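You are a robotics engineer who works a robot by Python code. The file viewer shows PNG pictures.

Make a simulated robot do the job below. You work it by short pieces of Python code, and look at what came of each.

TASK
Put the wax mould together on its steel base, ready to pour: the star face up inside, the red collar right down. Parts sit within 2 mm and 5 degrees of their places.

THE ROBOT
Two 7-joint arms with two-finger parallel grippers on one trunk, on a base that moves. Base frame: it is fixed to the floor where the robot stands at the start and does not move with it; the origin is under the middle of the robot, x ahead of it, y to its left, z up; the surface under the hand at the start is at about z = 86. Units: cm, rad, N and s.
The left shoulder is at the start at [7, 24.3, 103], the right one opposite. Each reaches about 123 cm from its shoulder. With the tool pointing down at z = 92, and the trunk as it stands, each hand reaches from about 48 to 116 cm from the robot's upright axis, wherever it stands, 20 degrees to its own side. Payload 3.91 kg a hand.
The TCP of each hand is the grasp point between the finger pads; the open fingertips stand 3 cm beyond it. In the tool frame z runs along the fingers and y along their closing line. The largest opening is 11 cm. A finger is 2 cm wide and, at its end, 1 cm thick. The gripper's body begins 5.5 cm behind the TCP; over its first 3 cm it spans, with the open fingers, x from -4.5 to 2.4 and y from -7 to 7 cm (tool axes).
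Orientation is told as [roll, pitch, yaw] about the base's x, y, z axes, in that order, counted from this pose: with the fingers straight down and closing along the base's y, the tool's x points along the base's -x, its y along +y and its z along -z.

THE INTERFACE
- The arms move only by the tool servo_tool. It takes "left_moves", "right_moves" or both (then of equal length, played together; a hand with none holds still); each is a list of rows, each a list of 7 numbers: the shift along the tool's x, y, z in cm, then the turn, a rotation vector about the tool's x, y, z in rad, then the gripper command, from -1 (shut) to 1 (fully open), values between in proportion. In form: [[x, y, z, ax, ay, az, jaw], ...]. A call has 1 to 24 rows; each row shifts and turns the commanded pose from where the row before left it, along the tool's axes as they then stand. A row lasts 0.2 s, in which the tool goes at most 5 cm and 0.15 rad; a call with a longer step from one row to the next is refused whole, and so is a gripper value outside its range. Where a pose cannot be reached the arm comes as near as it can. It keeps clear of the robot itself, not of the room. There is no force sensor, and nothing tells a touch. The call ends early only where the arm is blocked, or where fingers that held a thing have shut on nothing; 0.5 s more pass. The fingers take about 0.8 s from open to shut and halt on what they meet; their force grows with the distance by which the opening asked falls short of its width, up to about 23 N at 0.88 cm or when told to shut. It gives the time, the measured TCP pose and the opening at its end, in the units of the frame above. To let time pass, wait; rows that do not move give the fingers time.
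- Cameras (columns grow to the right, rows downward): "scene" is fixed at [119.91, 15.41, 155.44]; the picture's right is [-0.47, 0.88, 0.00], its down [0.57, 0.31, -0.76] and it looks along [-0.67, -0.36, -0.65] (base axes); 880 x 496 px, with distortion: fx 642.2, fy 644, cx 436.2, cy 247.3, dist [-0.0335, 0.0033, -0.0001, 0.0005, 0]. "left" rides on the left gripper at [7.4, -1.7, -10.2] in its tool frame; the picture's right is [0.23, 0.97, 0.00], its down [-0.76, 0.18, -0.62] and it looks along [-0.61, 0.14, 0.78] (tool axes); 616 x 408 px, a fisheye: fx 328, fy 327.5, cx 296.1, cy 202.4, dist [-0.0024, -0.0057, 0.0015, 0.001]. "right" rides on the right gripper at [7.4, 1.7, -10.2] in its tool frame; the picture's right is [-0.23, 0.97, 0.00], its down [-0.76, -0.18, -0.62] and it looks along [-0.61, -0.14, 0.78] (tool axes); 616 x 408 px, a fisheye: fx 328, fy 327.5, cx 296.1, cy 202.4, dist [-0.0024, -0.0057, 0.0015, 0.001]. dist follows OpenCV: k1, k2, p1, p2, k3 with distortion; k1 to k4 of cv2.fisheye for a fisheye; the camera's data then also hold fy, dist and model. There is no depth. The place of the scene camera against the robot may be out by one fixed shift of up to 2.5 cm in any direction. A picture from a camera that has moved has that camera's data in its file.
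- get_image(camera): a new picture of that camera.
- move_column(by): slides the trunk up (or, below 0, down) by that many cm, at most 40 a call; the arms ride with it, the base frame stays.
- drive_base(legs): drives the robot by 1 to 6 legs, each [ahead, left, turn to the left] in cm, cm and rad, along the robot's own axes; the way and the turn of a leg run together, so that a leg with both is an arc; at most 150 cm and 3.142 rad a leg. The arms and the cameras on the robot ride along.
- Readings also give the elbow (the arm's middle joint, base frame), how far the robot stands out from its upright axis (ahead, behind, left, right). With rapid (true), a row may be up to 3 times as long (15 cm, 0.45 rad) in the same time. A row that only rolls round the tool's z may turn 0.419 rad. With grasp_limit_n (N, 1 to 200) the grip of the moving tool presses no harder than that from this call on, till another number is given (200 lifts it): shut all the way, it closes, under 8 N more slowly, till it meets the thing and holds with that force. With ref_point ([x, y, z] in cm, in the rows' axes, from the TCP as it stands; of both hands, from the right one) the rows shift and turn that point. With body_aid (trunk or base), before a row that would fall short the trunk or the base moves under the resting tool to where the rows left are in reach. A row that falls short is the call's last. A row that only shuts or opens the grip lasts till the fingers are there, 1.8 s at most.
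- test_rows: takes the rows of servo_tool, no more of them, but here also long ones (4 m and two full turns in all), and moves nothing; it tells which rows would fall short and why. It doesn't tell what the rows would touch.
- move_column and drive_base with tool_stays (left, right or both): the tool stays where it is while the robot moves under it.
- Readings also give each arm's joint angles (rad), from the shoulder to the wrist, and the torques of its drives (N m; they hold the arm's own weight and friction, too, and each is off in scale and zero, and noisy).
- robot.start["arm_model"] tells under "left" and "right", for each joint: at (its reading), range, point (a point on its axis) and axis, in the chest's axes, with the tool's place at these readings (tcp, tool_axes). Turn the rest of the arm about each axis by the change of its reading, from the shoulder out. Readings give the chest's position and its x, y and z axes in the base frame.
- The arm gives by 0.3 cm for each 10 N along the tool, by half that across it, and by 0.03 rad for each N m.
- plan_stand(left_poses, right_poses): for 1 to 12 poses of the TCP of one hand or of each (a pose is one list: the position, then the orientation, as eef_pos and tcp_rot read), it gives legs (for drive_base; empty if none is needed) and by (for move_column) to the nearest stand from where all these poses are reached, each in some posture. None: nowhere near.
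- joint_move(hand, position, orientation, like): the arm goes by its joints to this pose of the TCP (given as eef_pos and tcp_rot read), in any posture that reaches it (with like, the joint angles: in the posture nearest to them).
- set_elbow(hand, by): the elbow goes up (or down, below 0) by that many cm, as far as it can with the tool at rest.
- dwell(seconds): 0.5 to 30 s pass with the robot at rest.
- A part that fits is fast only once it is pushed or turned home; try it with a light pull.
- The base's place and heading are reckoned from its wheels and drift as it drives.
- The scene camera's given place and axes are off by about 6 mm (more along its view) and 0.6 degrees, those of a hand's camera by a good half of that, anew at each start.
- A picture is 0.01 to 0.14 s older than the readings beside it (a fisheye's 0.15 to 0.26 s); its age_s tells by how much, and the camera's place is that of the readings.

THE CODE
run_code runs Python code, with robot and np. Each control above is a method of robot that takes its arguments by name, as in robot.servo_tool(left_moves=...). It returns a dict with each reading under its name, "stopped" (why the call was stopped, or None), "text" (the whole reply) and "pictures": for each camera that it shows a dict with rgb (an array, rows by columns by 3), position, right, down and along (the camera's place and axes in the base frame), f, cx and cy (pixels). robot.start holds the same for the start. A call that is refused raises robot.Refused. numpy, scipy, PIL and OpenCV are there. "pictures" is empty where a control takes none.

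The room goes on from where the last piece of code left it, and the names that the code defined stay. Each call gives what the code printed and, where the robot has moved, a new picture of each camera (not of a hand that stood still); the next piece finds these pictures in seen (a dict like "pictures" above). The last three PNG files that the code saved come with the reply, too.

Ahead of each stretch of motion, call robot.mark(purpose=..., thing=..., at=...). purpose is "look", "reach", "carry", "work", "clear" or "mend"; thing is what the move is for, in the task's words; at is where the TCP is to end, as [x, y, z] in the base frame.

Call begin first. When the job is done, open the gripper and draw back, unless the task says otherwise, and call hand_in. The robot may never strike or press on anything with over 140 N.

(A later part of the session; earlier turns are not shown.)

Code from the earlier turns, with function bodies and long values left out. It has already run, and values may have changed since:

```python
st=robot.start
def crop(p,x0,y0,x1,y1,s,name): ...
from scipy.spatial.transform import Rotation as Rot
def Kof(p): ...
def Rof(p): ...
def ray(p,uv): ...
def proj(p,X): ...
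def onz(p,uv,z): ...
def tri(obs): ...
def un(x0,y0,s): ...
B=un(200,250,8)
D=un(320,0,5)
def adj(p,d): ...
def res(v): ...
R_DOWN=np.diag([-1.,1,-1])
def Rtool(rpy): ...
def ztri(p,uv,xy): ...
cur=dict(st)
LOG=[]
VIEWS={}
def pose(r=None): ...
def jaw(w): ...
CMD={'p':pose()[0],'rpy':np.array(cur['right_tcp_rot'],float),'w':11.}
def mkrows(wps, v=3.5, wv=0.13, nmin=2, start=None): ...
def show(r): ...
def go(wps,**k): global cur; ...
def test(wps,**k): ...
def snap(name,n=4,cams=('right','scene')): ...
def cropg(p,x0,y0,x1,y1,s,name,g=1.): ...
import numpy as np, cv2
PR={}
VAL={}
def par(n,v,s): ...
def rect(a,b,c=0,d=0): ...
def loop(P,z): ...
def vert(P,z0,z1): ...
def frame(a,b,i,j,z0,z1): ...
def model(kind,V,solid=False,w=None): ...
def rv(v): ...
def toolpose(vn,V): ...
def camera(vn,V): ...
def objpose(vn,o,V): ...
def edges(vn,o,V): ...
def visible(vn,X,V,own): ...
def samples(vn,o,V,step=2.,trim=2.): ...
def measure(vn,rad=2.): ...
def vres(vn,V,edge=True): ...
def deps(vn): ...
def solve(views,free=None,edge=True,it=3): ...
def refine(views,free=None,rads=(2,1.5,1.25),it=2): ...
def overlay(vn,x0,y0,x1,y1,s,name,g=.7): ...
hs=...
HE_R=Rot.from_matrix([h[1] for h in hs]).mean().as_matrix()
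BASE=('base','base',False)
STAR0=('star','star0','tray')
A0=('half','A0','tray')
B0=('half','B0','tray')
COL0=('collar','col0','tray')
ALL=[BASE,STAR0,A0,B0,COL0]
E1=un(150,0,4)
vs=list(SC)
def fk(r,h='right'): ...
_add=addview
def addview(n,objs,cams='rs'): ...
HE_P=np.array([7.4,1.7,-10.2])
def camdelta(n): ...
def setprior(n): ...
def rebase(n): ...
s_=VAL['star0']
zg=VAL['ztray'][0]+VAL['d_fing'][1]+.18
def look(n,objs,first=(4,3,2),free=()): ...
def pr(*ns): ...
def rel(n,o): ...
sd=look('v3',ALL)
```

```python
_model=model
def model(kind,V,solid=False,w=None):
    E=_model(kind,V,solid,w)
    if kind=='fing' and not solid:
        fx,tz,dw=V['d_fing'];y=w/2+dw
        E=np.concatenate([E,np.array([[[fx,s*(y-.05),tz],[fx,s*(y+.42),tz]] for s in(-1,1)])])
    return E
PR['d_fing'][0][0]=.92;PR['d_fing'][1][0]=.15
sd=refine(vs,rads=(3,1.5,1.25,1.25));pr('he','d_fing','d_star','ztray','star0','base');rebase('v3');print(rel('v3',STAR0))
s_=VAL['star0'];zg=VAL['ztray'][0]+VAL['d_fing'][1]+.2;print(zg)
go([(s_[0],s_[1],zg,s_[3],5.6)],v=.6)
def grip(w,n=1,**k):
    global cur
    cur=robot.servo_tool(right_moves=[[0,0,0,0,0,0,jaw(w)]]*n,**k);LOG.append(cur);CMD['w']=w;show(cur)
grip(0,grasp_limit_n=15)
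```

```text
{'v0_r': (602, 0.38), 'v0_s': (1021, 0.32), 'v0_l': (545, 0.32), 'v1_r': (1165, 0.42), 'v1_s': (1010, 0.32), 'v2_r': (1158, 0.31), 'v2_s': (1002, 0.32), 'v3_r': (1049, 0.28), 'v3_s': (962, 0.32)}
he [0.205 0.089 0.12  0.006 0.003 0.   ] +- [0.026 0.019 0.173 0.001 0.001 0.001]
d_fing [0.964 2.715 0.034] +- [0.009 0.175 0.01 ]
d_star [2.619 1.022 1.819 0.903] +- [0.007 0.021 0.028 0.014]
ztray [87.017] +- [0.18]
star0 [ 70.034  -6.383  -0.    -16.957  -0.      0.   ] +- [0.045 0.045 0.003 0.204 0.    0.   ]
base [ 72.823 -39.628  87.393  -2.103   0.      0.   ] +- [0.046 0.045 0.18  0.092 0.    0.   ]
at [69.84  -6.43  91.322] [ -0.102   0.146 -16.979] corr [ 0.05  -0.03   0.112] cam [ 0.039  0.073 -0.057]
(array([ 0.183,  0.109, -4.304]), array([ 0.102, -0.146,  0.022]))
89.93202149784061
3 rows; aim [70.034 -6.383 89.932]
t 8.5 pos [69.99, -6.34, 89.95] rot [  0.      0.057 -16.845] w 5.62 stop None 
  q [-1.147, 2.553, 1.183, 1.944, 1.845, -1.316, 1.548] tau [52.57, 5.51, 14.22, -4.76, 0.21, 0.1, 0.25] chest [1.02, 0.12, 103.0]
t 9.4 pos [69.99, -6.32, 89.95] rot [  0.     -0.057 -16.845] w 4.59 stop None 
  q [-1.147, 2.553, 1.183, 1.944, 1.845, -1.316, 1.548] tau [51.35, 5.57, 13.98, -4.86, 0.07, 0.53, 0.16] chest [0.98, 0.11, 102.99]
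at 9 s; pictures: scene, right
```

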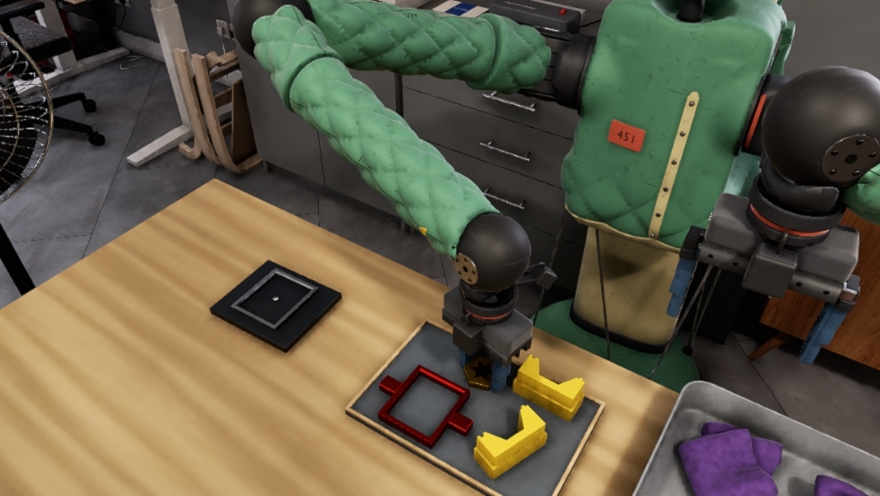

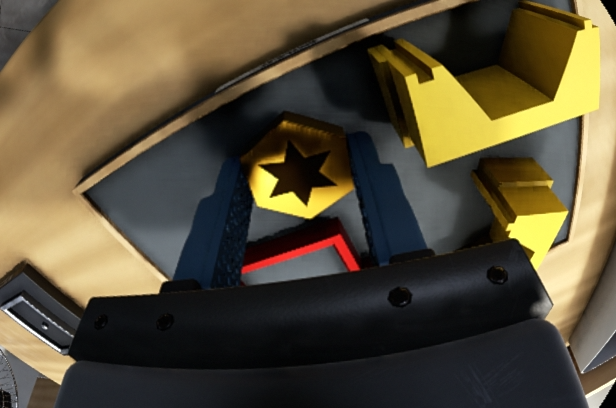

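```python
par('starH0',[0,0,-2.92,0,0,0],[.5,.5,.5,3,.01,.01]);STARH0=('star','starH0',True)
sd=look('v4',[BASE,STARH0,A0,B0,COL0],free=['starH0']);pr('he','d_fing','d_star','ztray','starH0','base');rebase('v4')
overlay('v4_r',180,40,480,290,4,'a.png')
b=VAL['base'];p=CMD['p'];y0=np.degrees(CMD['rpy'][2])
wp=[(p[0],p[1]-.2,p[2]+4,y0,0),(70.6,-13,97.5,y0+14,0),(b[0]-.3,b[1]+4,96.5,b[3]+54,0),(b[0],b[1],b[2]+2.92+1.9,b[3]+60,0)]
test(wp)
robot.mark(purpose='carry',thing='star plate',at=[float(b[0]),float(b[1]),float(b[2]+2.92)])
go(wp)
```

```text
{'v4_r': (924, 0.41), 'v4_s': (982, 0.6)}
{'v0_r': (604, 0.38), 'v0_s': (1017, 0.31), 'v0_l': (540, 0.33), 'v1_r': (1165, 0.44), 'v1_s': (1010, 0.31), 'v2_r': (1158, 0.31), 'v2_s': (999, 0.32), 'v3_r': (1051, 0.27), 'v3_s': (958, 0.32), 'v4_r': (911, 0.31), 'v4_s': (954, 0.32)}
he [0.196 0.096 0.14  0.007 0.003 0.   ] +- [0.024 0.017 0.163 0.001 0.001 0.001]
d_fing [0.961 2.709 0.026] +- [0.009 0.165 0.008]
d_star [2.615 1.046 1.828 0.908] +- [0.007 0.02  0.022 0.011]
ztray [87.013] +- [0.169]
starH0 [ 0.068 -0.014 -2.838 -0.051 -0.005  0.007] +- [0.031 0.011 0.169 0.31  0.007 0.007]
base [ 72.83  -39.632  87.415  -2.116   0.      0.   ] +- [0.044 0.044 0.169 0.089 0.    0.   ]
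at [70.004 -6.301 89.858] [  0.009   0.02  -16.9  ] corr [ 0.014  0.019 -0.092] cam [ 0.027 -0.014 -0.113]
16 every row is in reach
16 rows; aim [ 72.83  -39.632  92.235]
t 13.7 pos [72.82, -39.34, 92.18] rot [-0.172  0.115 57.582] w 4.59 stop None 
  q [-0.848, 2.14, 0.812, 1.89, 1.876, -1.347, -0.295] tau [45.39, 16.26, 16.26, -5.76, 0.23, 0.05, 0.22] chest [1.03, -0.09, 103.04]
at 14 s; pictures: scene, right, a.png
```

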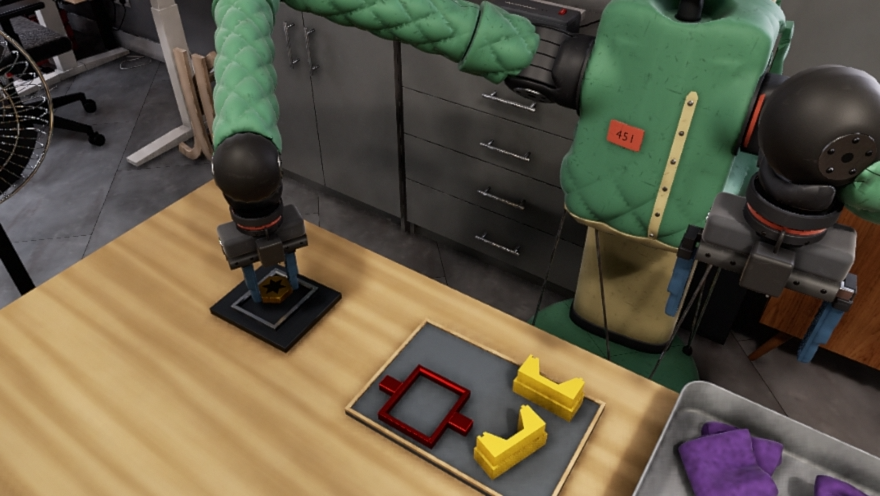

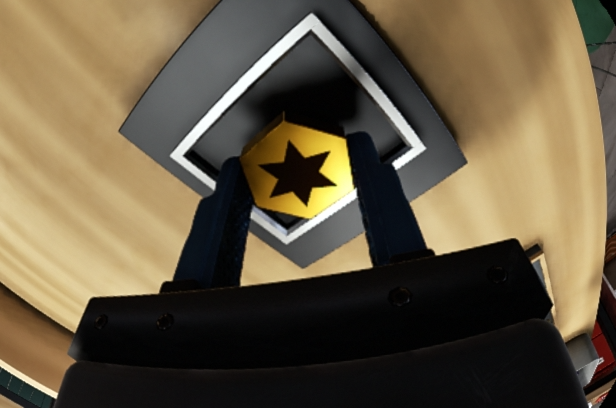

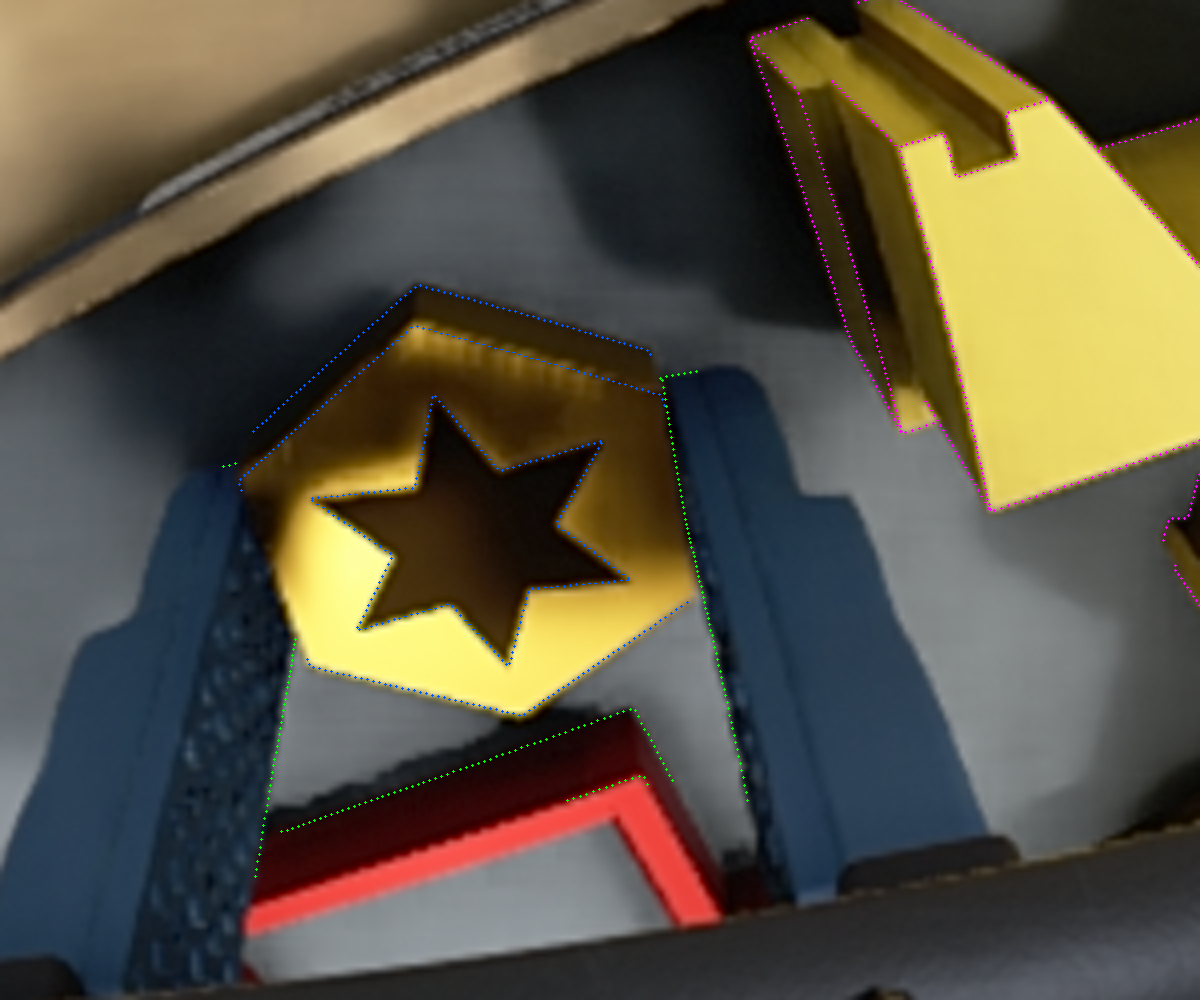

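```python
def relb(n,o):
    t,T=objpose(n+'_r',BASE,VAL);a,M=objpose(n+'_r',o,VAL);return T.T@(a-t),np.degrees(Rot.from_matrix(T.T@M).as_euler('xyz'))
sd=look('v5',[BASE,STARH0,A0,B0,COL0]);pr('he','d_fing','d_star','d_base','d_half','ztray','starH0','base');rebase('v5');print(relb('v5',STARH0))
overlay('v5_r',110,0,480,280,4,'a.png')
pin,e=tri([(camera('v0_s',VAL),B(605,390)),(camera('v0_r',VAL),D(438,95)),(camera('v1_r',VAL),E1(527,311))]);print(pin-VAL['base'][:3],e)
cropg(VIEWS['v0_s'],264,288,288,310,30,'b.png',.6);cropg(VIEWS['v2_r'],10,220,120,315,10,'c.png',.7)
```

```text
{'v5_r': (1095, 0.66), 'v5_s': (914, 0.48)}
{'v0_r': (606, 0.39), 'v0_s': (1021, 0.31), 'v0_l': (542, 0.33), 'v1_r': (1172, 0.47), 'v1_s': (1011, 0.31), 'v2_r': (1161, 0.31), 'v2_s': (1005, 0.31), 'v3_r': (1055, 0.28), 'v3_s': (961, 0.31), 'v4_r': (914, 0.32), 'v4_s': (956, 0.33), 'v5_r': (1007, 0.36), 'v5_s': (920, 0.29)}
he [0.202 0.093 0.155 0.006 0.002 0.001] +- [0.021 0.016 0.163 0.001 0.001 0.001]
d_fing [0.958 2.725 0.025] +- [0.009 0.164 0.007]
d_star [2.613 1.044 1.83  0.911] +- [0.006 0.019 0.018 0.009]
d_base [6.466 7.482 4.918 4.332 4.351 3.813 0.859] +- [0.011 0.012 0.008 0.007 0.01  0.007 0.01 ]
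d_half [3.886 3.287 0.3   2.688 4.15  2.146 3.288 0.191 0.293 0.243 0.354] +- [0.007 0.008 0.005 0.007 0.015 0.015 0.011 0.021 0.023 0.009 0.011]
ztray [87.05] +- [0.168]
starH0 [ 0.035  0.005 -2.786 -0.071  0.005  0.007] +- [0.026 0.009 0.167 0.206 0.005 0.005]
base [ 72.809 -39.581  87.438  -2.104  -0.     -0.   ] +- [0.038 0.036 0.167 0.079 0.    0.   ]
at [ 72.781 -39.491  92.157] [-0.037  0.196 57.563] corr [-0.039 -0.151 -0.023] cam [-0.153 -0.132  0.077]
(array([-0.021,  0.113,  1.933]), array([ 0.238,  0.617, 59.597]))
[-0.031 -0.004  0.415] [0.006 0.012 0.013]
at 14 s; pictures: a.png, b.png, c.png
```

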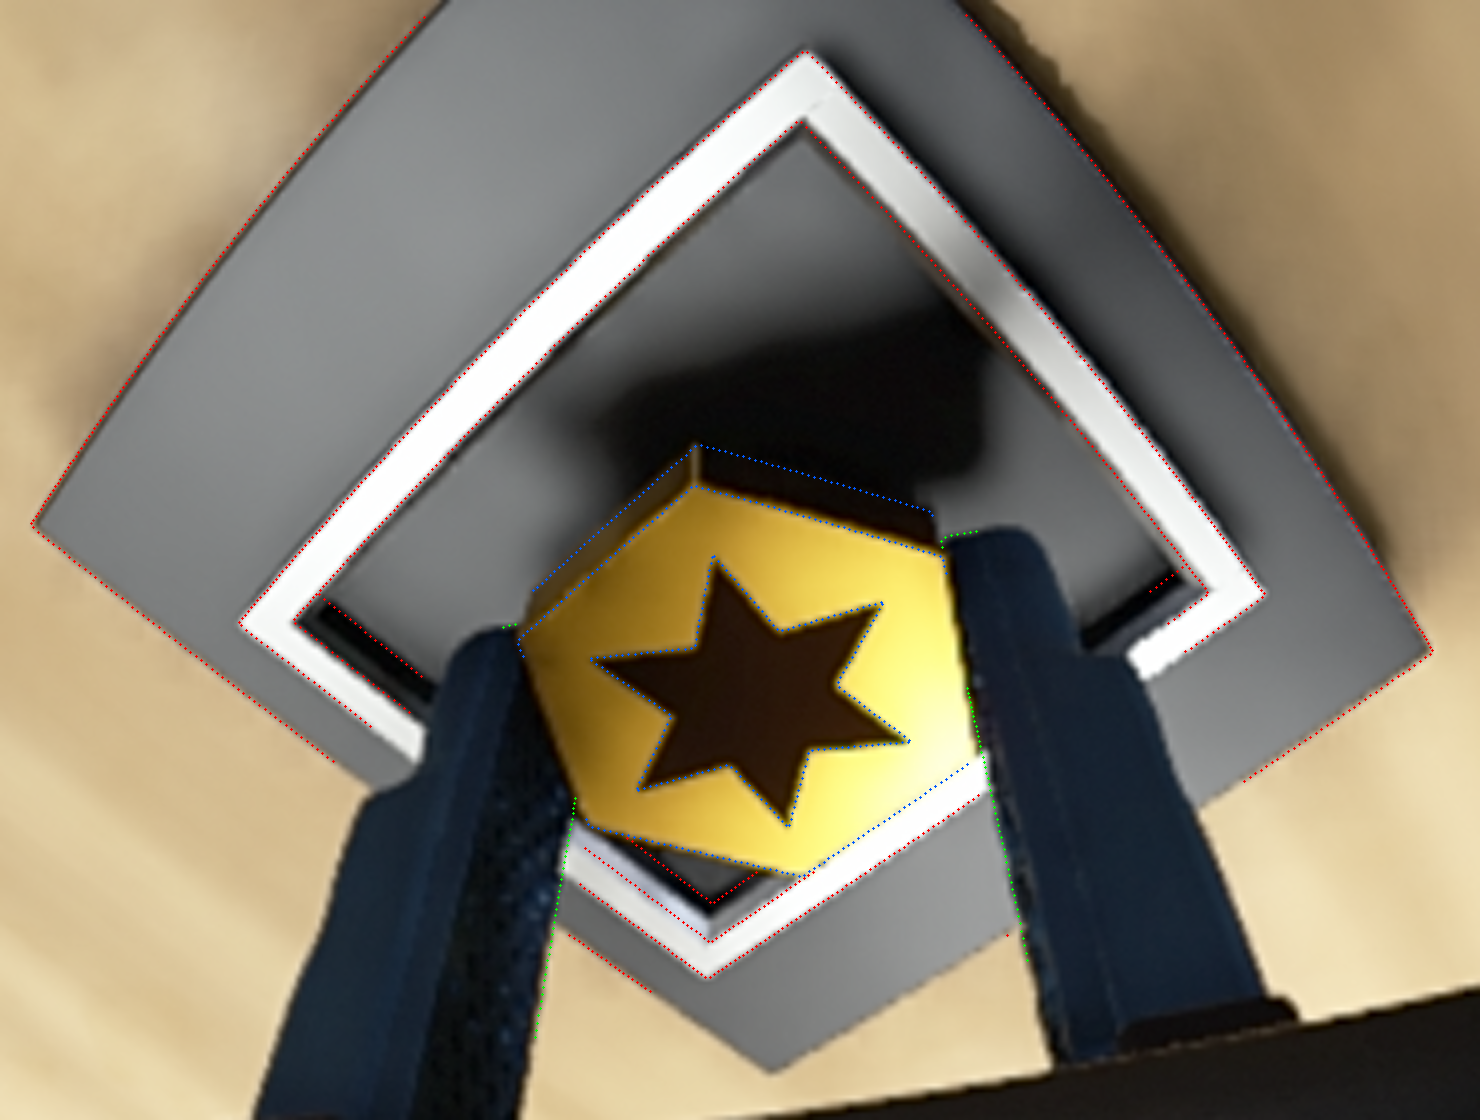

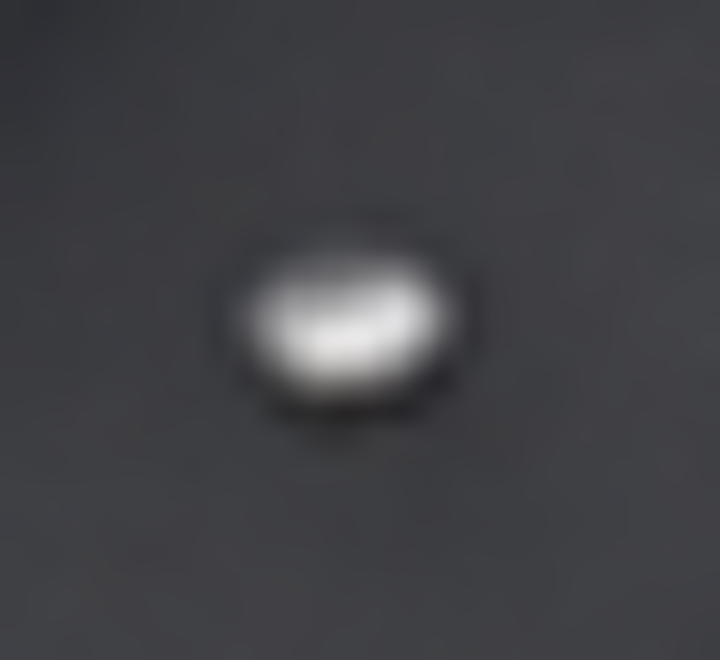

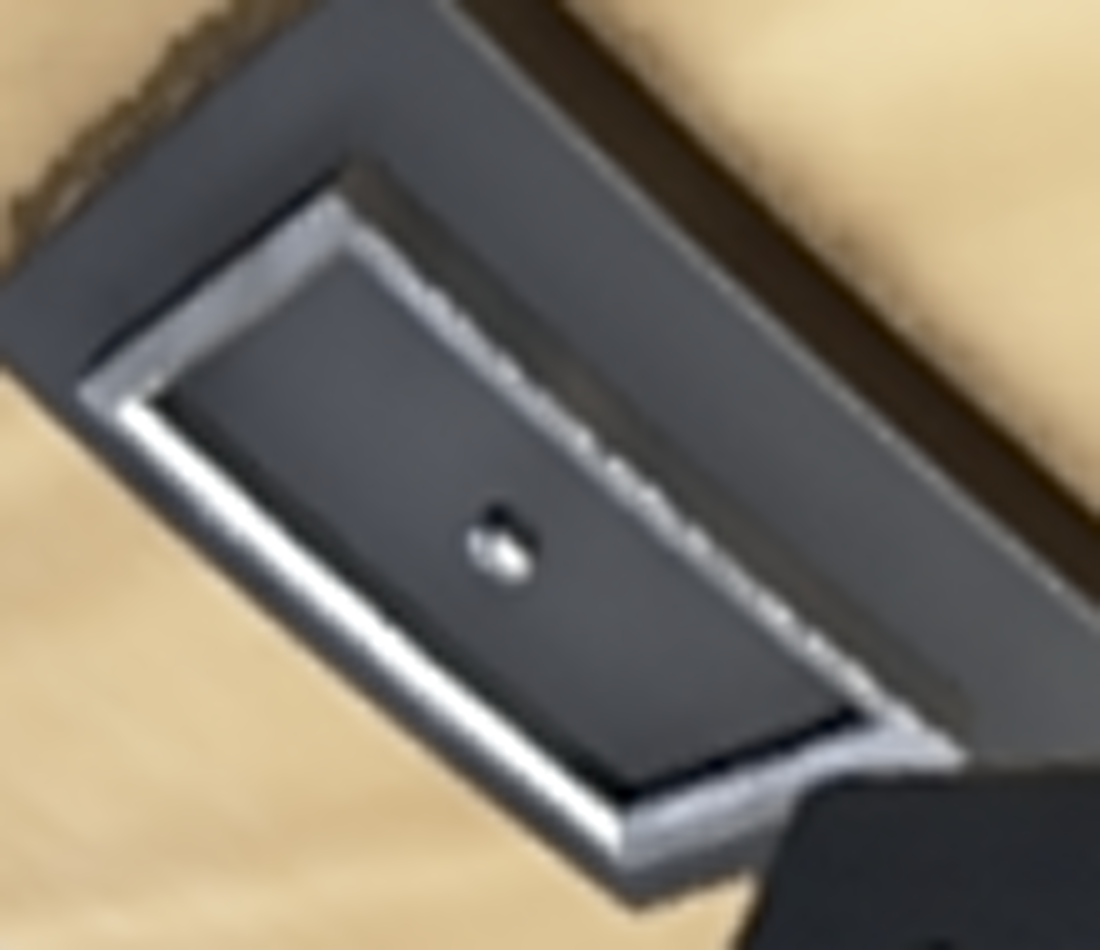

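```python
_model2=model
old=VAL['d_base'].copy();par('d_base',np.r_[old,4.27,3.68],.3)
def model(kind,V,solid=False,w=None):
    if kind=='base':
        bx,by,rx,ry,ix,iy,h,jx,jy=V['d_base']
        if solid: return [(rect(bx,by),-1,0)]+frame(rx,ry,ix,iy,0,h)+frame(rx,ry,jx,jy,0,h-.3)
        return np.array(loop(rect(bx,by),0)+loop(rect(rx,ry),h)+loop(rect(ix,iy),h)+loop(rect(jx,jy),0))
    return _model2(kind,V,solid,w)
VAL['d_base'][-2:]=[4.35,3.8]
sd=refine(vs,rads=(2.5,2,1.5,1.25,1.25));pr('he','d_base','base','starH0');rebase('v5');print(relb('v5',STARH0))
def aim(n,o,xyz,yaw):
    # TCP place and heading that bring held object o to xyz, yaw in the steel base's frame
    t,T=toolpose(n+'_r',VAL);a,M=objpose(n+'_r',o,VAL);tb,Mb=objpose(n+'_r',BASE,VAL)
    dy=(yaw-relb(n,o)[1][2]+180)%360-180
    return (*(tb+Mb@np.array(xyz,float)+rv([0,0,np.radians(dy)])@(t-a)),np.degrees(CMD['rpy'][2])+dy)
go([(*aim('v5',STARH0,[0,0,.7],60),0)],v=.5)
```

```text
{'v0_r': (597, 0.35), 'v0_s': (1009, 0.25), 'v0_l': (543, 0.32), 'v1_r': (1098, 0.38), 'v1_s': (1000, 0.25), 'v2_r': (1163, 0.32), 'v2_s': (993, 0.25), 'v3_r': (1054, 0.27), 'v3_s': (952, 0.25), 'v4_r': (913, 0.32), 'v4_s': (943, 0.27), 'v5_r': (1086, 0.26), 'v5_s': (914, 0.27)}
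he [0.197 0.096 0.158 0.006 0.003 0.001] +- [0.021 0.016 0.163 0.001 0.001 0.001]
d_base [6.467 7.482 4.918 4.331 4.415 3.81  0.86  4.253 3.651] +- [0.011 0.012 0.008 0.007 0.008 0.007 0.01  0.014 0.015]
base [ 72.79  -39.585  87.429  -2.117  -0.     -0.   ] +- [0.038 0.036 0.167 0.079 0.    0.   ]
starH0 [ 0.037  0.006 -2.796 -0.076  0.006  0.008] +- [0.026 0.009 0.167 0.206 0.005 0.005]
at [ 72.769 -39.49   92.154] [-0.023  0.208 57.576] corr [-0.051 -0.15  -0.026] cam [-0.153 -0.132  0.077]
(array([-0.016,  0.12 ,  1.93 ]), array([ 0.302,  0.645, 59.618]))
4 rows; aim [ 72.78  -39.611  90.925]
t 14.8 pos [72.81, -39.63, 90.99] rot [-0.057  0.286 58.098] w 4.59 stop None 
  q [-0.86, 2.138, 0.803, 1.888, 1.866, -1.332, -0.307] tau [44.73, 15.29, 15.8, -5.5, 0.01, 0.29, 0.19] chest [1.04, -0.09, 103.04]
at 15 s; pictures: scene, right
```

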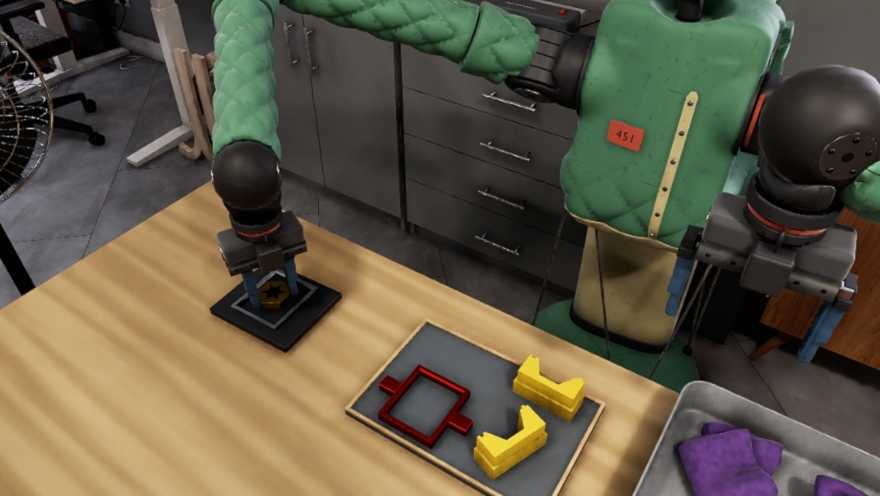

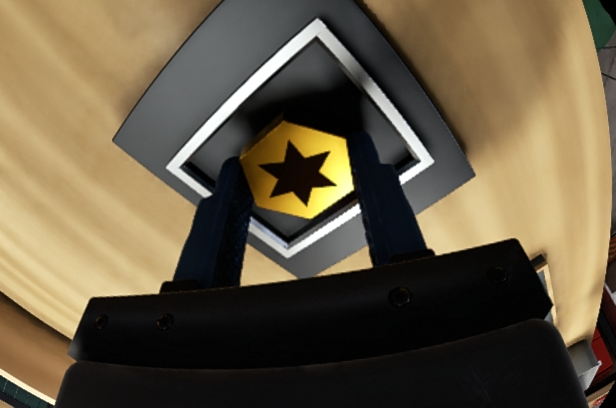

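```python
sd=look('v6',[BASE,STARH0,A0,B0,COL0]);pr('he','d_base','starH0','base');rebase('v6');print(relb('v6',STARH0))
overlay('v6_r',110,0,480,280,4,'a.png');overlay('v6_s',200,240,350,360,8,'b.png',.55)
```

```text
{'v6_r': (1113, 0.32), 'v6_s': (907, 0.43)}
{'v0_r': (600, 0.38), 'v0_s': (1007, 0.24), 'v0_l': (542, 0.32), 'v1_r': (1105, 0.39), 'v1_s': (999, 0.24), 'v2_r': (1164, 0.32), 'v2_s': (991, 0.24), 'v3_r': (1056, 0.28), 'v3_s': (954, 0.24), 'v4_r': (912, 0.32), 'v4_s': (941, 0.25), 'v5_r': (1090, 0.25), 'v5_s': (912, 0.26), 'v6_r': (1120, 0.24), 'v6_s': (913, 0.27)}
he [0.198 0.091 0.16  0.006 0.003 0.001] +- [0.02  0.015 0.163 0.001 0.001 0.001]
d_base [6.465 7.476 4.919 4.327 4.417 3.811 0.856 4.26  3.653] +- [0.01  0.011 0.008 0.007 0.007 0.006 0.008 0.012 0.013]
starH0 [ 0.036  0.004 -2.792 -0.101  0.005  0.009] +- [0.024 0.008 0.167 0.169 0.004 0.005]
base [ 72.799 -39.576  87.415  -2.099  -0.     -0.   ] +- [0.034 0.032 0.167 0.074 0.    0.   ]
at [ 72.8   -39.649  91.099] [ 0.053  0.277 58.09 ] corr [-0.01  -0.019  0.109] cam [0.027 0.004 0.075]
(array([ 0.009, -0.05 ,  0.892]), array([ 0.338,  0.806, 60.09 ]))
at 15 s; pictures: a.png, b.png
```

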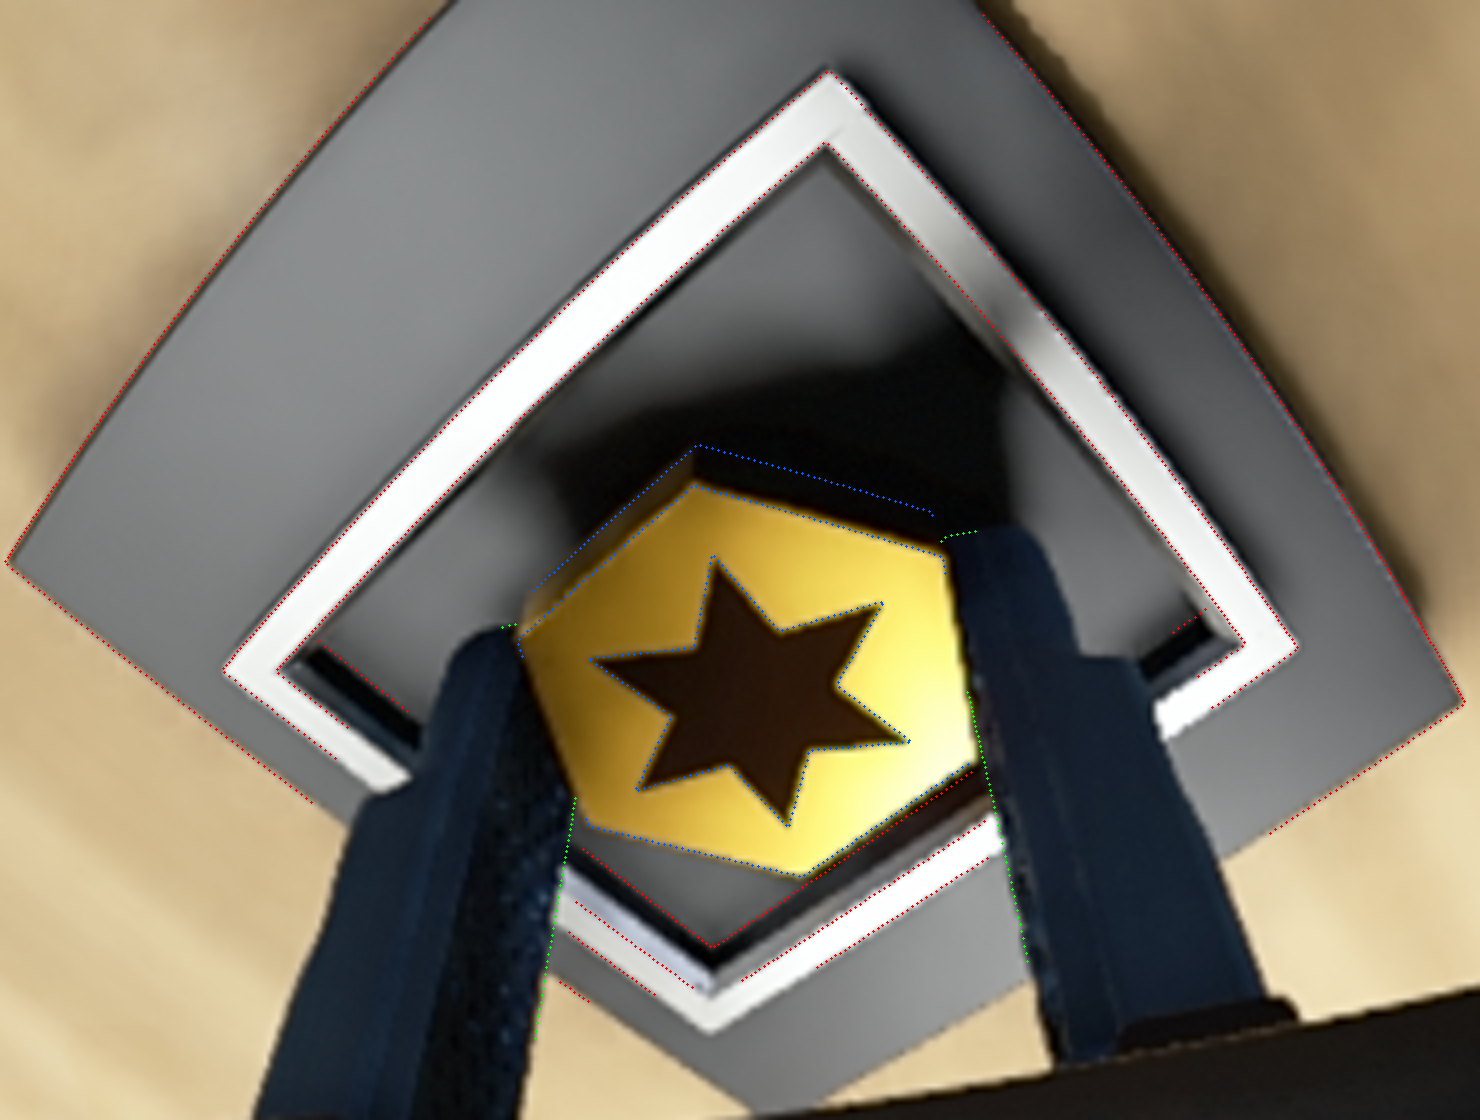

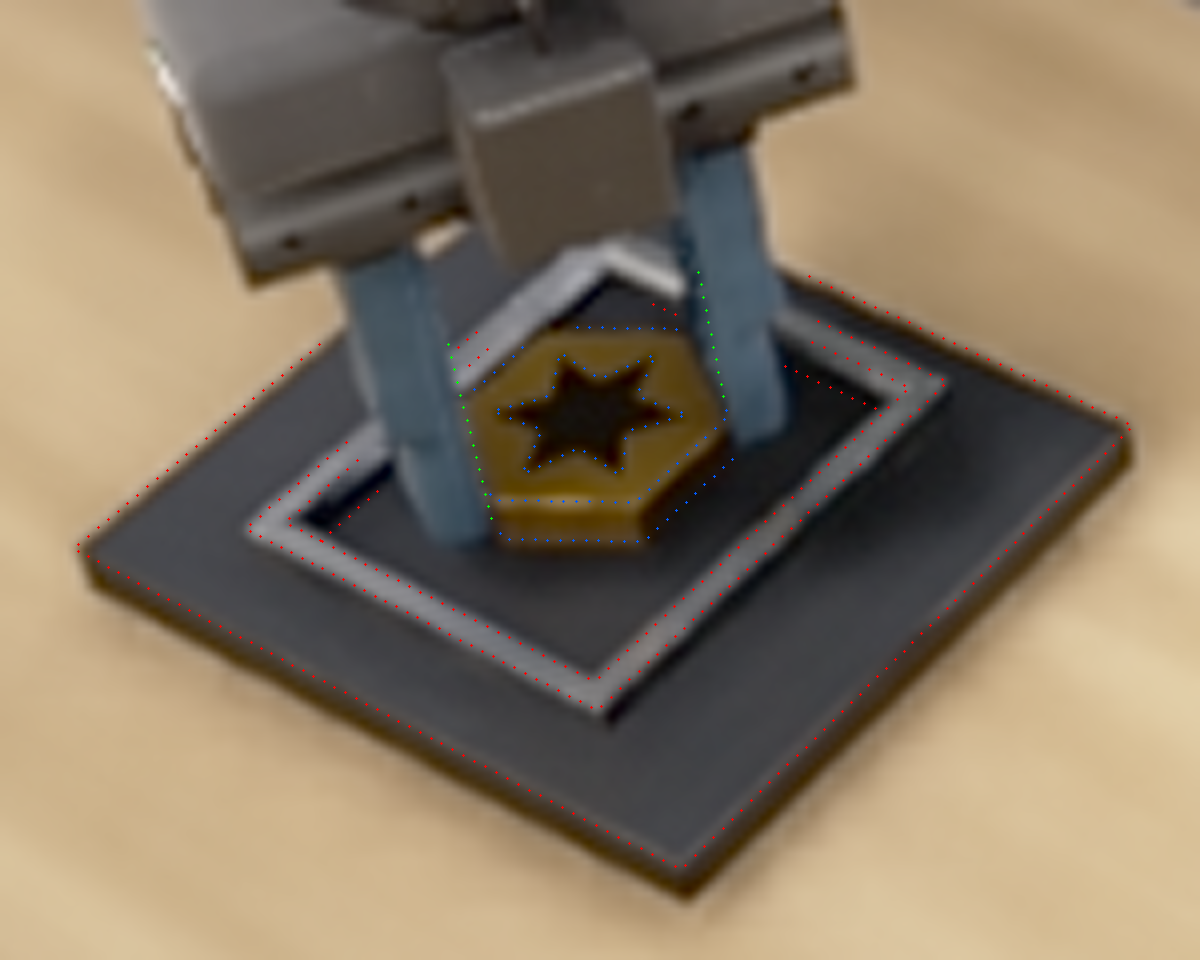

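```python
go([(*aim('v6',STARH0,[0,-.01,.6],60),0),(*aim('v6',STARH0,[0,-.01,-.04],60),0)],v=.35)
par('starH1',VAL['starH0'],[.3,.3,.3,3,.05,.05]);STARH1=('star','starH1',True)
sd=look('v7',[BASE,STARH1,A0,B0,COL0],free=['starH1']);pr('starH0','starH1','base');rebase('v7');print(relb('v7',STARH1),relb('v7',STARH0))
overlay('v7_r',110,0,480,280,4,'a.png');overlay('v7_s',200,240,350,360,8,'b.png',.55)
```

```text
4 rows; aim [ 72.793 -39.608  90.167]
t 15.6 pos [72.88, -39.73, 90.3] rot [-0.057  0.172 58.155] w 4.59 stop None 
  q [-0.869, 2.138, 0.798, 1.888, 1.861, -1.319, -0.307] tau [38.15, 15.52, 13.01, -4.12, 0.44, 0.11, 0.18] chest [0.98, -0.06, 103.06]
{'v7_r': (1114, 0.31), 'v7_s': (905, 0.43)}
{'v0_r': (601, 0.4), 'v0_s': (1006, 0.23), 'v0_l': (544, 0.33), 'v1_r': (1104, 0.41), 'v1_s': (998, 0.23), 'v2_r': (1164, 0.33), 'v2_s': (991, 0.23), 'v3_r': (1055, 0.3), 'v3_s': (952, 0.23), 'v4_r': (915, 0.33), 'v4_s': (943, 0.24), 'v5_r': (1090, 0.24), 'v5_s': (916, 0.25), 'v6_r': (1120, 0.23), 'v6_s': (915, 0.25), 'v7_r': (1120, 0.24), 'v7_s': (904, 0.24)}
starH0 [ 0.045  0.003 -2.8   -0.099  0.005  0.01 ] +- [0.023 0.008 0.146 0.168 0.004 0.004]
starH1 [ 0.033  0.006 -2.789 -0.061  0.009  0.01 ] +- [0.035 0.012 0.148 0.27  0.008 0.008]
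base [ 72.809 -39.579  87.4    -2.086  -0.     -0.   ] +- [0.031 0.029 0.147 0.072 0.    0.   ]
at [ 72.859 -39.616  90.335] [ 0.056  0.224 58.129] corr [-0.021  0.114  0.035] cam [ 0.035  0.184 -0.005]
(array([ 0.055, -0.011,  0.145]), array([ 0.573,  0.802, 60.157])) (array([ 0.063, -0.003,  0.135]), array([ 0.353,  0.773, 60.118]))
at 16 s; pictures: scene, right, a.png, b.png
```

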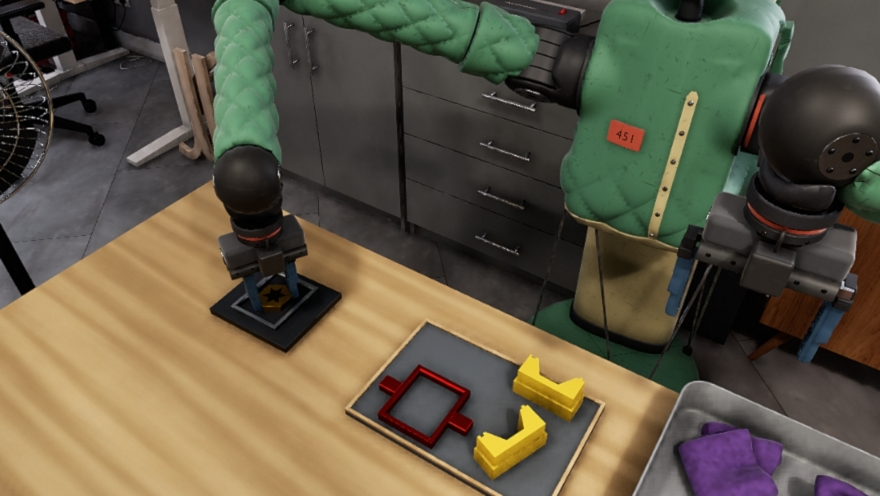

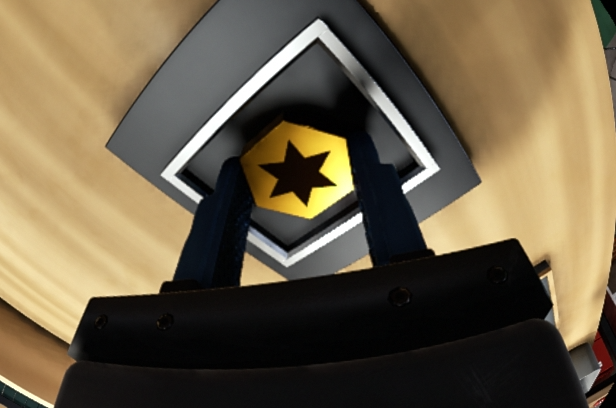

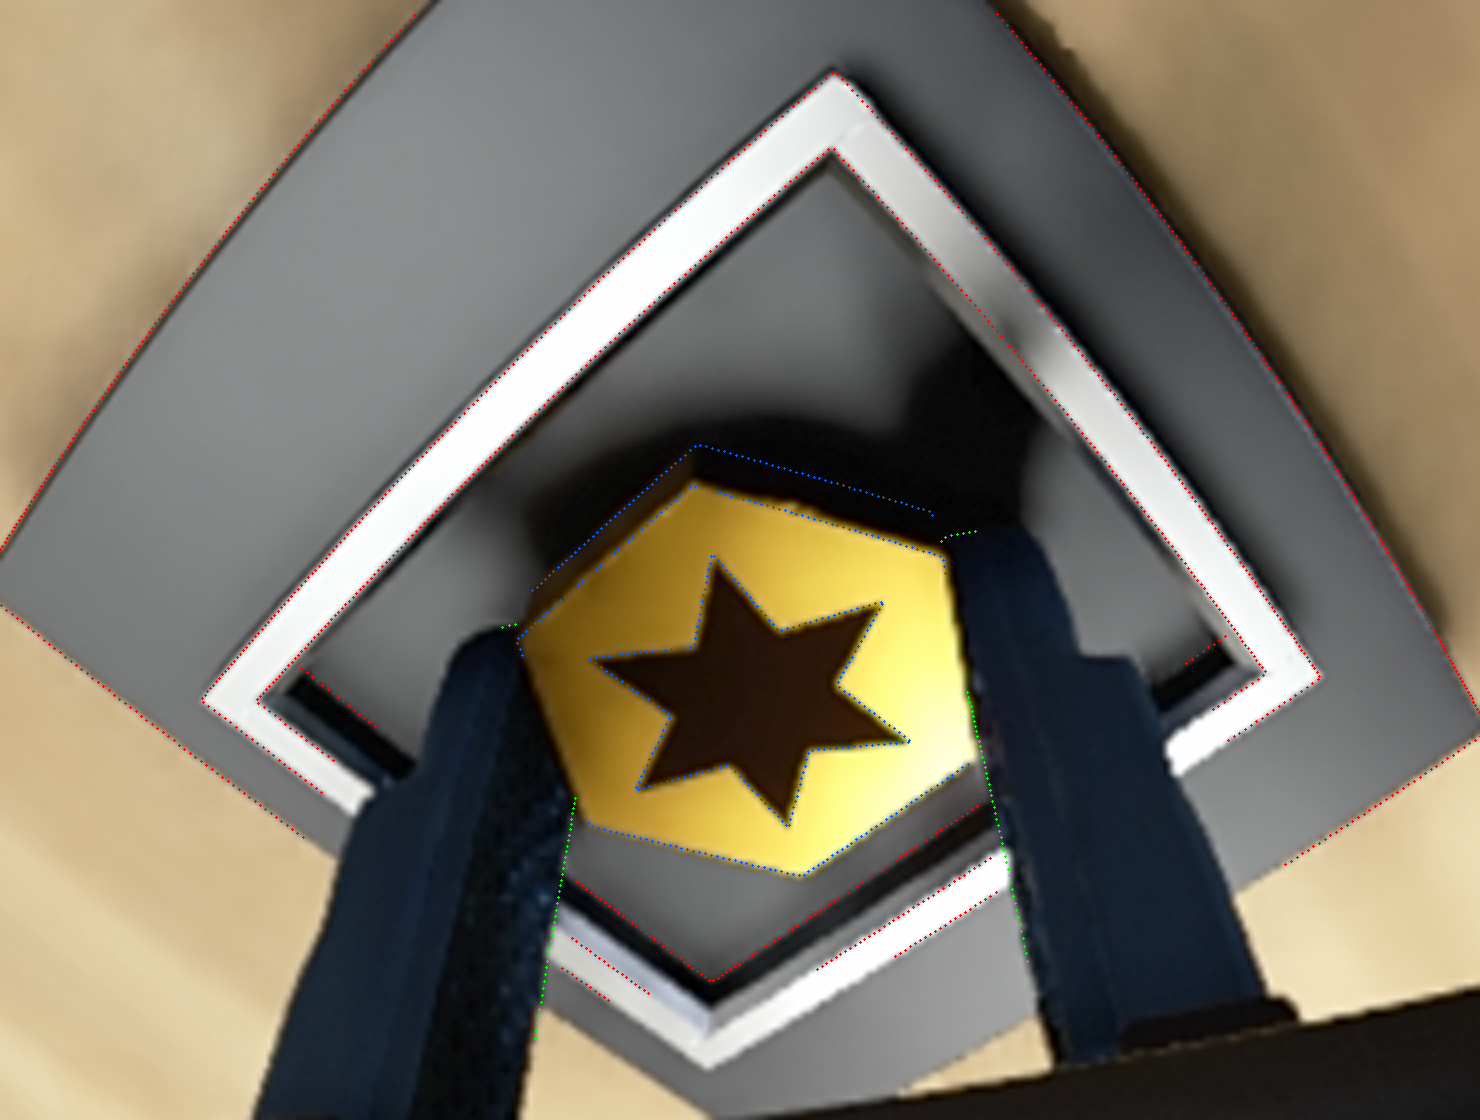

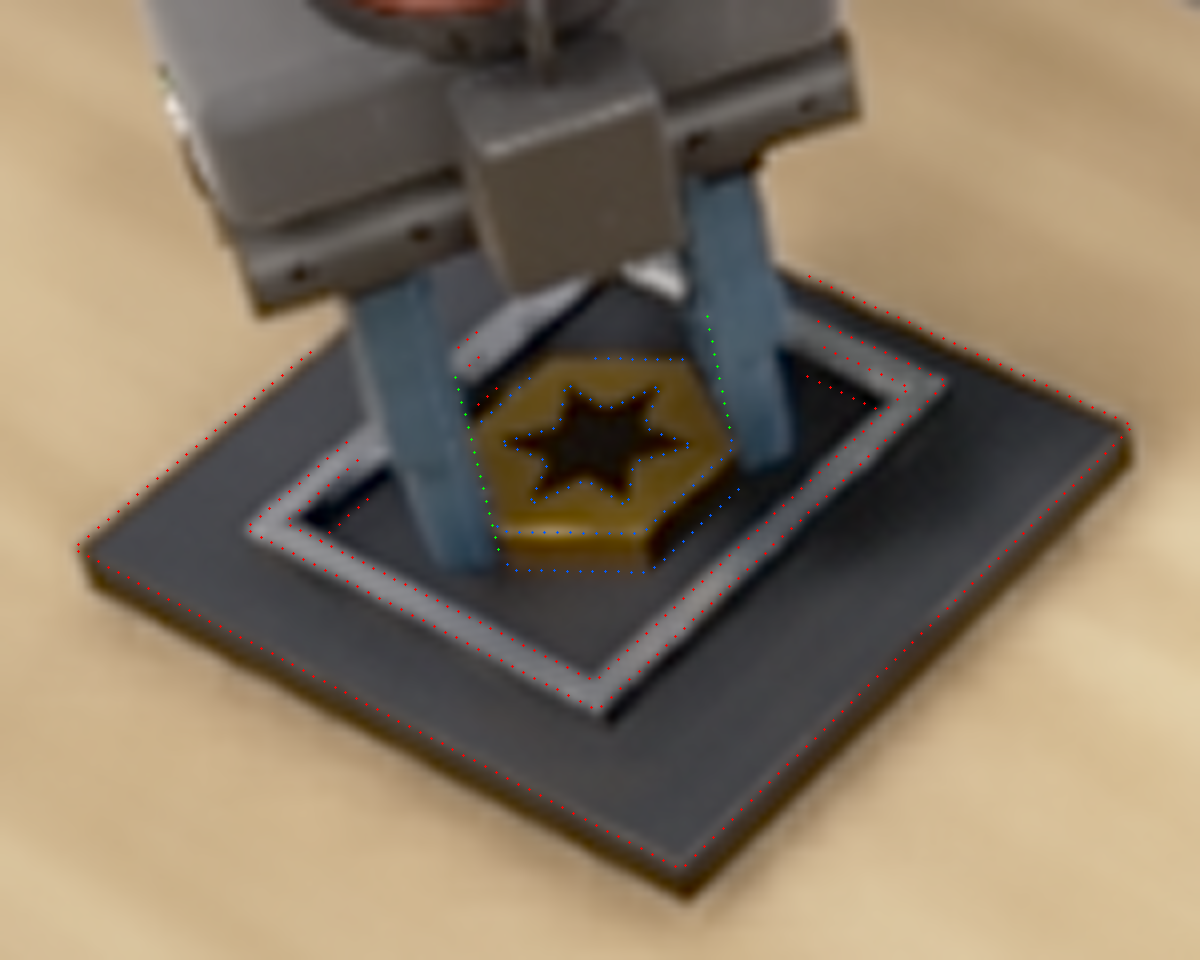

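```python
robot.mark(purpose='work',thing='star plate',at=[float(x) for x in CMD['p']+[0,0,-.15]])
p=CMD['p'];go([(p[0]-.03,p[1],p[2]-.2,np.degrees(CMD['rpy'][2]),0)],v=.2)
par('starH2',VAL['starH1'],[.3,.3,.3,3,.05,.05]);STARH2=('star','starH2',True)
sd=look('v8',[BASE,STARH2,A0,B0,COL0],free=['starH2']);pr('starH1','starH2','base');rebase('v8');print(relb('v7',STARH1),relb('v8',STARH2))
```

```text
2 rows; aim [ 72.829 -39.616  90.135]
t 16.1 pos [72.88, -39.73, 90.3] rot [-0.057  0.286 58.155] w 4.59 stop None 
  q [-0.869, 2.14, 0.798, 1.887, 1.862, -1.319, -0.309] tau [34.04, 15.12, 10.84, -4.46, 0.46, 0.59, 0.31] chest [0.9, -0.11, 103.0]
{'v8_r': (1122, 0.35), 'v8_s': (906, 0.4)}
{'v0_r': (599, 0.41), 'v0_s': (1009, 0.22), 'v0_l': (543, 0.34), 'v1_r': (1095, 0.41), 'v1_s': (1000, 0.22), 'v2_r': (1166, 0.35), 'v2_s': (990, 0.22), 'v3_r': (1060, 0.32), 'v3_s': (950, 0.22), 'v4_r': (913, 0.33), 'v4_s': (941, 0.23), 'v5_r': (1092, 0.24), 'v5_s': (916, 0.24), 'v6_r': (1119, 0.23), 'v6_s': (915, 0.24), 'v7_r': (1119, 0.23), 'v7_s': (904, 0.22), 'v8_r': (1120, 0.23), 'v8_s': (905, 0.22)}
starH1 [ 0.038  0.006 -2.787 -0.056  0.009  0.011] +- [0.035 0.012 0.135 0.27  0.008 0.008]
starH2 [ 0.042  0.004 -2.792 -0.056  0.008  0.011] +- [0.035 0.012 0.135 0.271 0.008 0.008]
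base [ 72.817 -39.58   87.39   -2.075  -0.     -0.   ] +- [0.029 0.026 0.133 0.07  0.    0.   ]
at [ 72.866 -39.623  90.328] [ 0.062  0.235 58.141] corr [-0.014  0.107  0.028] cam [ 0.038  0.177 -0.007]
(array([ 0.056, -0.01 ,  0.15 ]), array([ 0.569,  0.83 , 60.158])) (array([ 0.059, -0.011,  0.146]), array([ 0.543,  0.842, 60.163]))
at 16 s; pictures: scene
```

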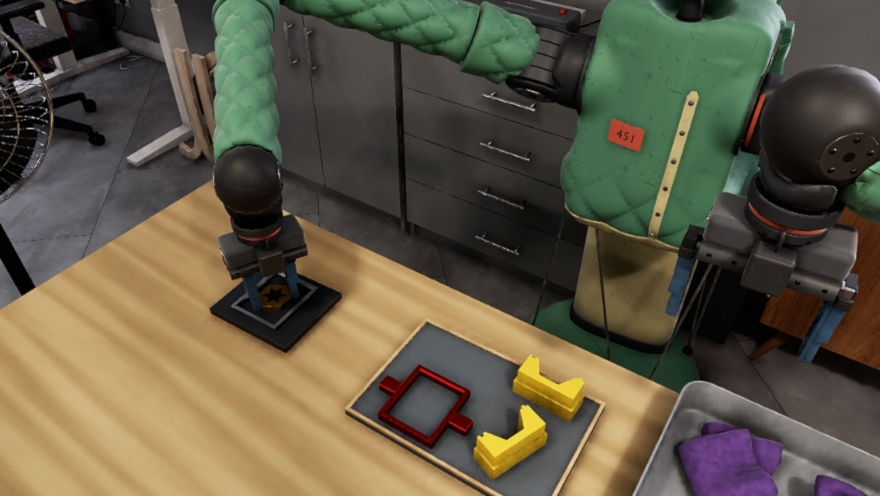

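```python
p=CMD['p'].copy();y0=np.degrees(CMD['rpy'][2])
robot.mark(purpose='clear',thing='star plate',at=[float(x) for x in p+[0,0,3]])
cur=robot.servo_tool(right_moves=[[0,0,-.15,0,0,0,jaw(5.4)],[0,0,-.15,0,0,0,jaw(5.4)],[0,0,0,0,0,0,jaw(5.4)]]);LOG.append(cur);show(cur);CMD['w']=5.4
def halfgrasp(pn):
    h=VAL[pn];a=np.radians(h[3]);xy=h[:2]+1.9*np.array([-np.sin(a),np.cos(a)])
    return float(xy[0]),float(xy[1]),float(VAL['ztray'][0]+VAL['d_half'][5]+.4+VAL['d_fing'][1]),float(h[3]+90)
g=halfgrasp('B0');print(g)
assert cur['right_width']>5.1
wp=[(p[0],p[1],p[2]+2.2,y0,5.4),(p[0]+.8,p[1]+5,96,y0+1,7),(g[0]-.6,g[1]-4,97,g[3],9.2),(g[0],g[1],g[2]+2.5,g[3],9.2)]
test(wp)
robot.mark(purpose='reach',thing='first mould half',at=list(g[:3]))
go(wp)
```

```text
t 16.8 pos [72.79, -39.62, 90.41] rot [-0.057  0.172 58.155] w 5.35 stop None 
  q [-0.867, 2.138, 0.798, 1.89, 1.862, -1.319, -0.307] tau [38.51, 15.38, 12.85, -5.25, -0.15, 0.6, 0.16] chest [0.92, -0.16, 102.98]
(78.75980156841553, 1.748297446230826, 92.31158007046177, 64.14470517512883)
17 right hand would fall short: row 13, 14, 15, 16 (row 13: joint 1, 2 at its end (1 is at the shoulder); short by 3.5 cm and 0.0 rad; another posture of the arm reaches the last pose; with body_aid the robot looks for a place from which the rows are in reach)
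17 rows; aim [78.76   1.748 94.812]
t 20.0 pos [77.24, -8.65, 96.98] rot [-0.115  0.172 63.885] w 9.07 stop None 
  q [-1.147, 2.552, 1.271, 1.759, 1.895, -1.452, -0.014] tau [57.49, 4.56, 15.98, -6.11, -0.18, 0.26, 0.3] chest [1.07, 0.11, 102.97]
at 20 s; pictures: scene, right
```

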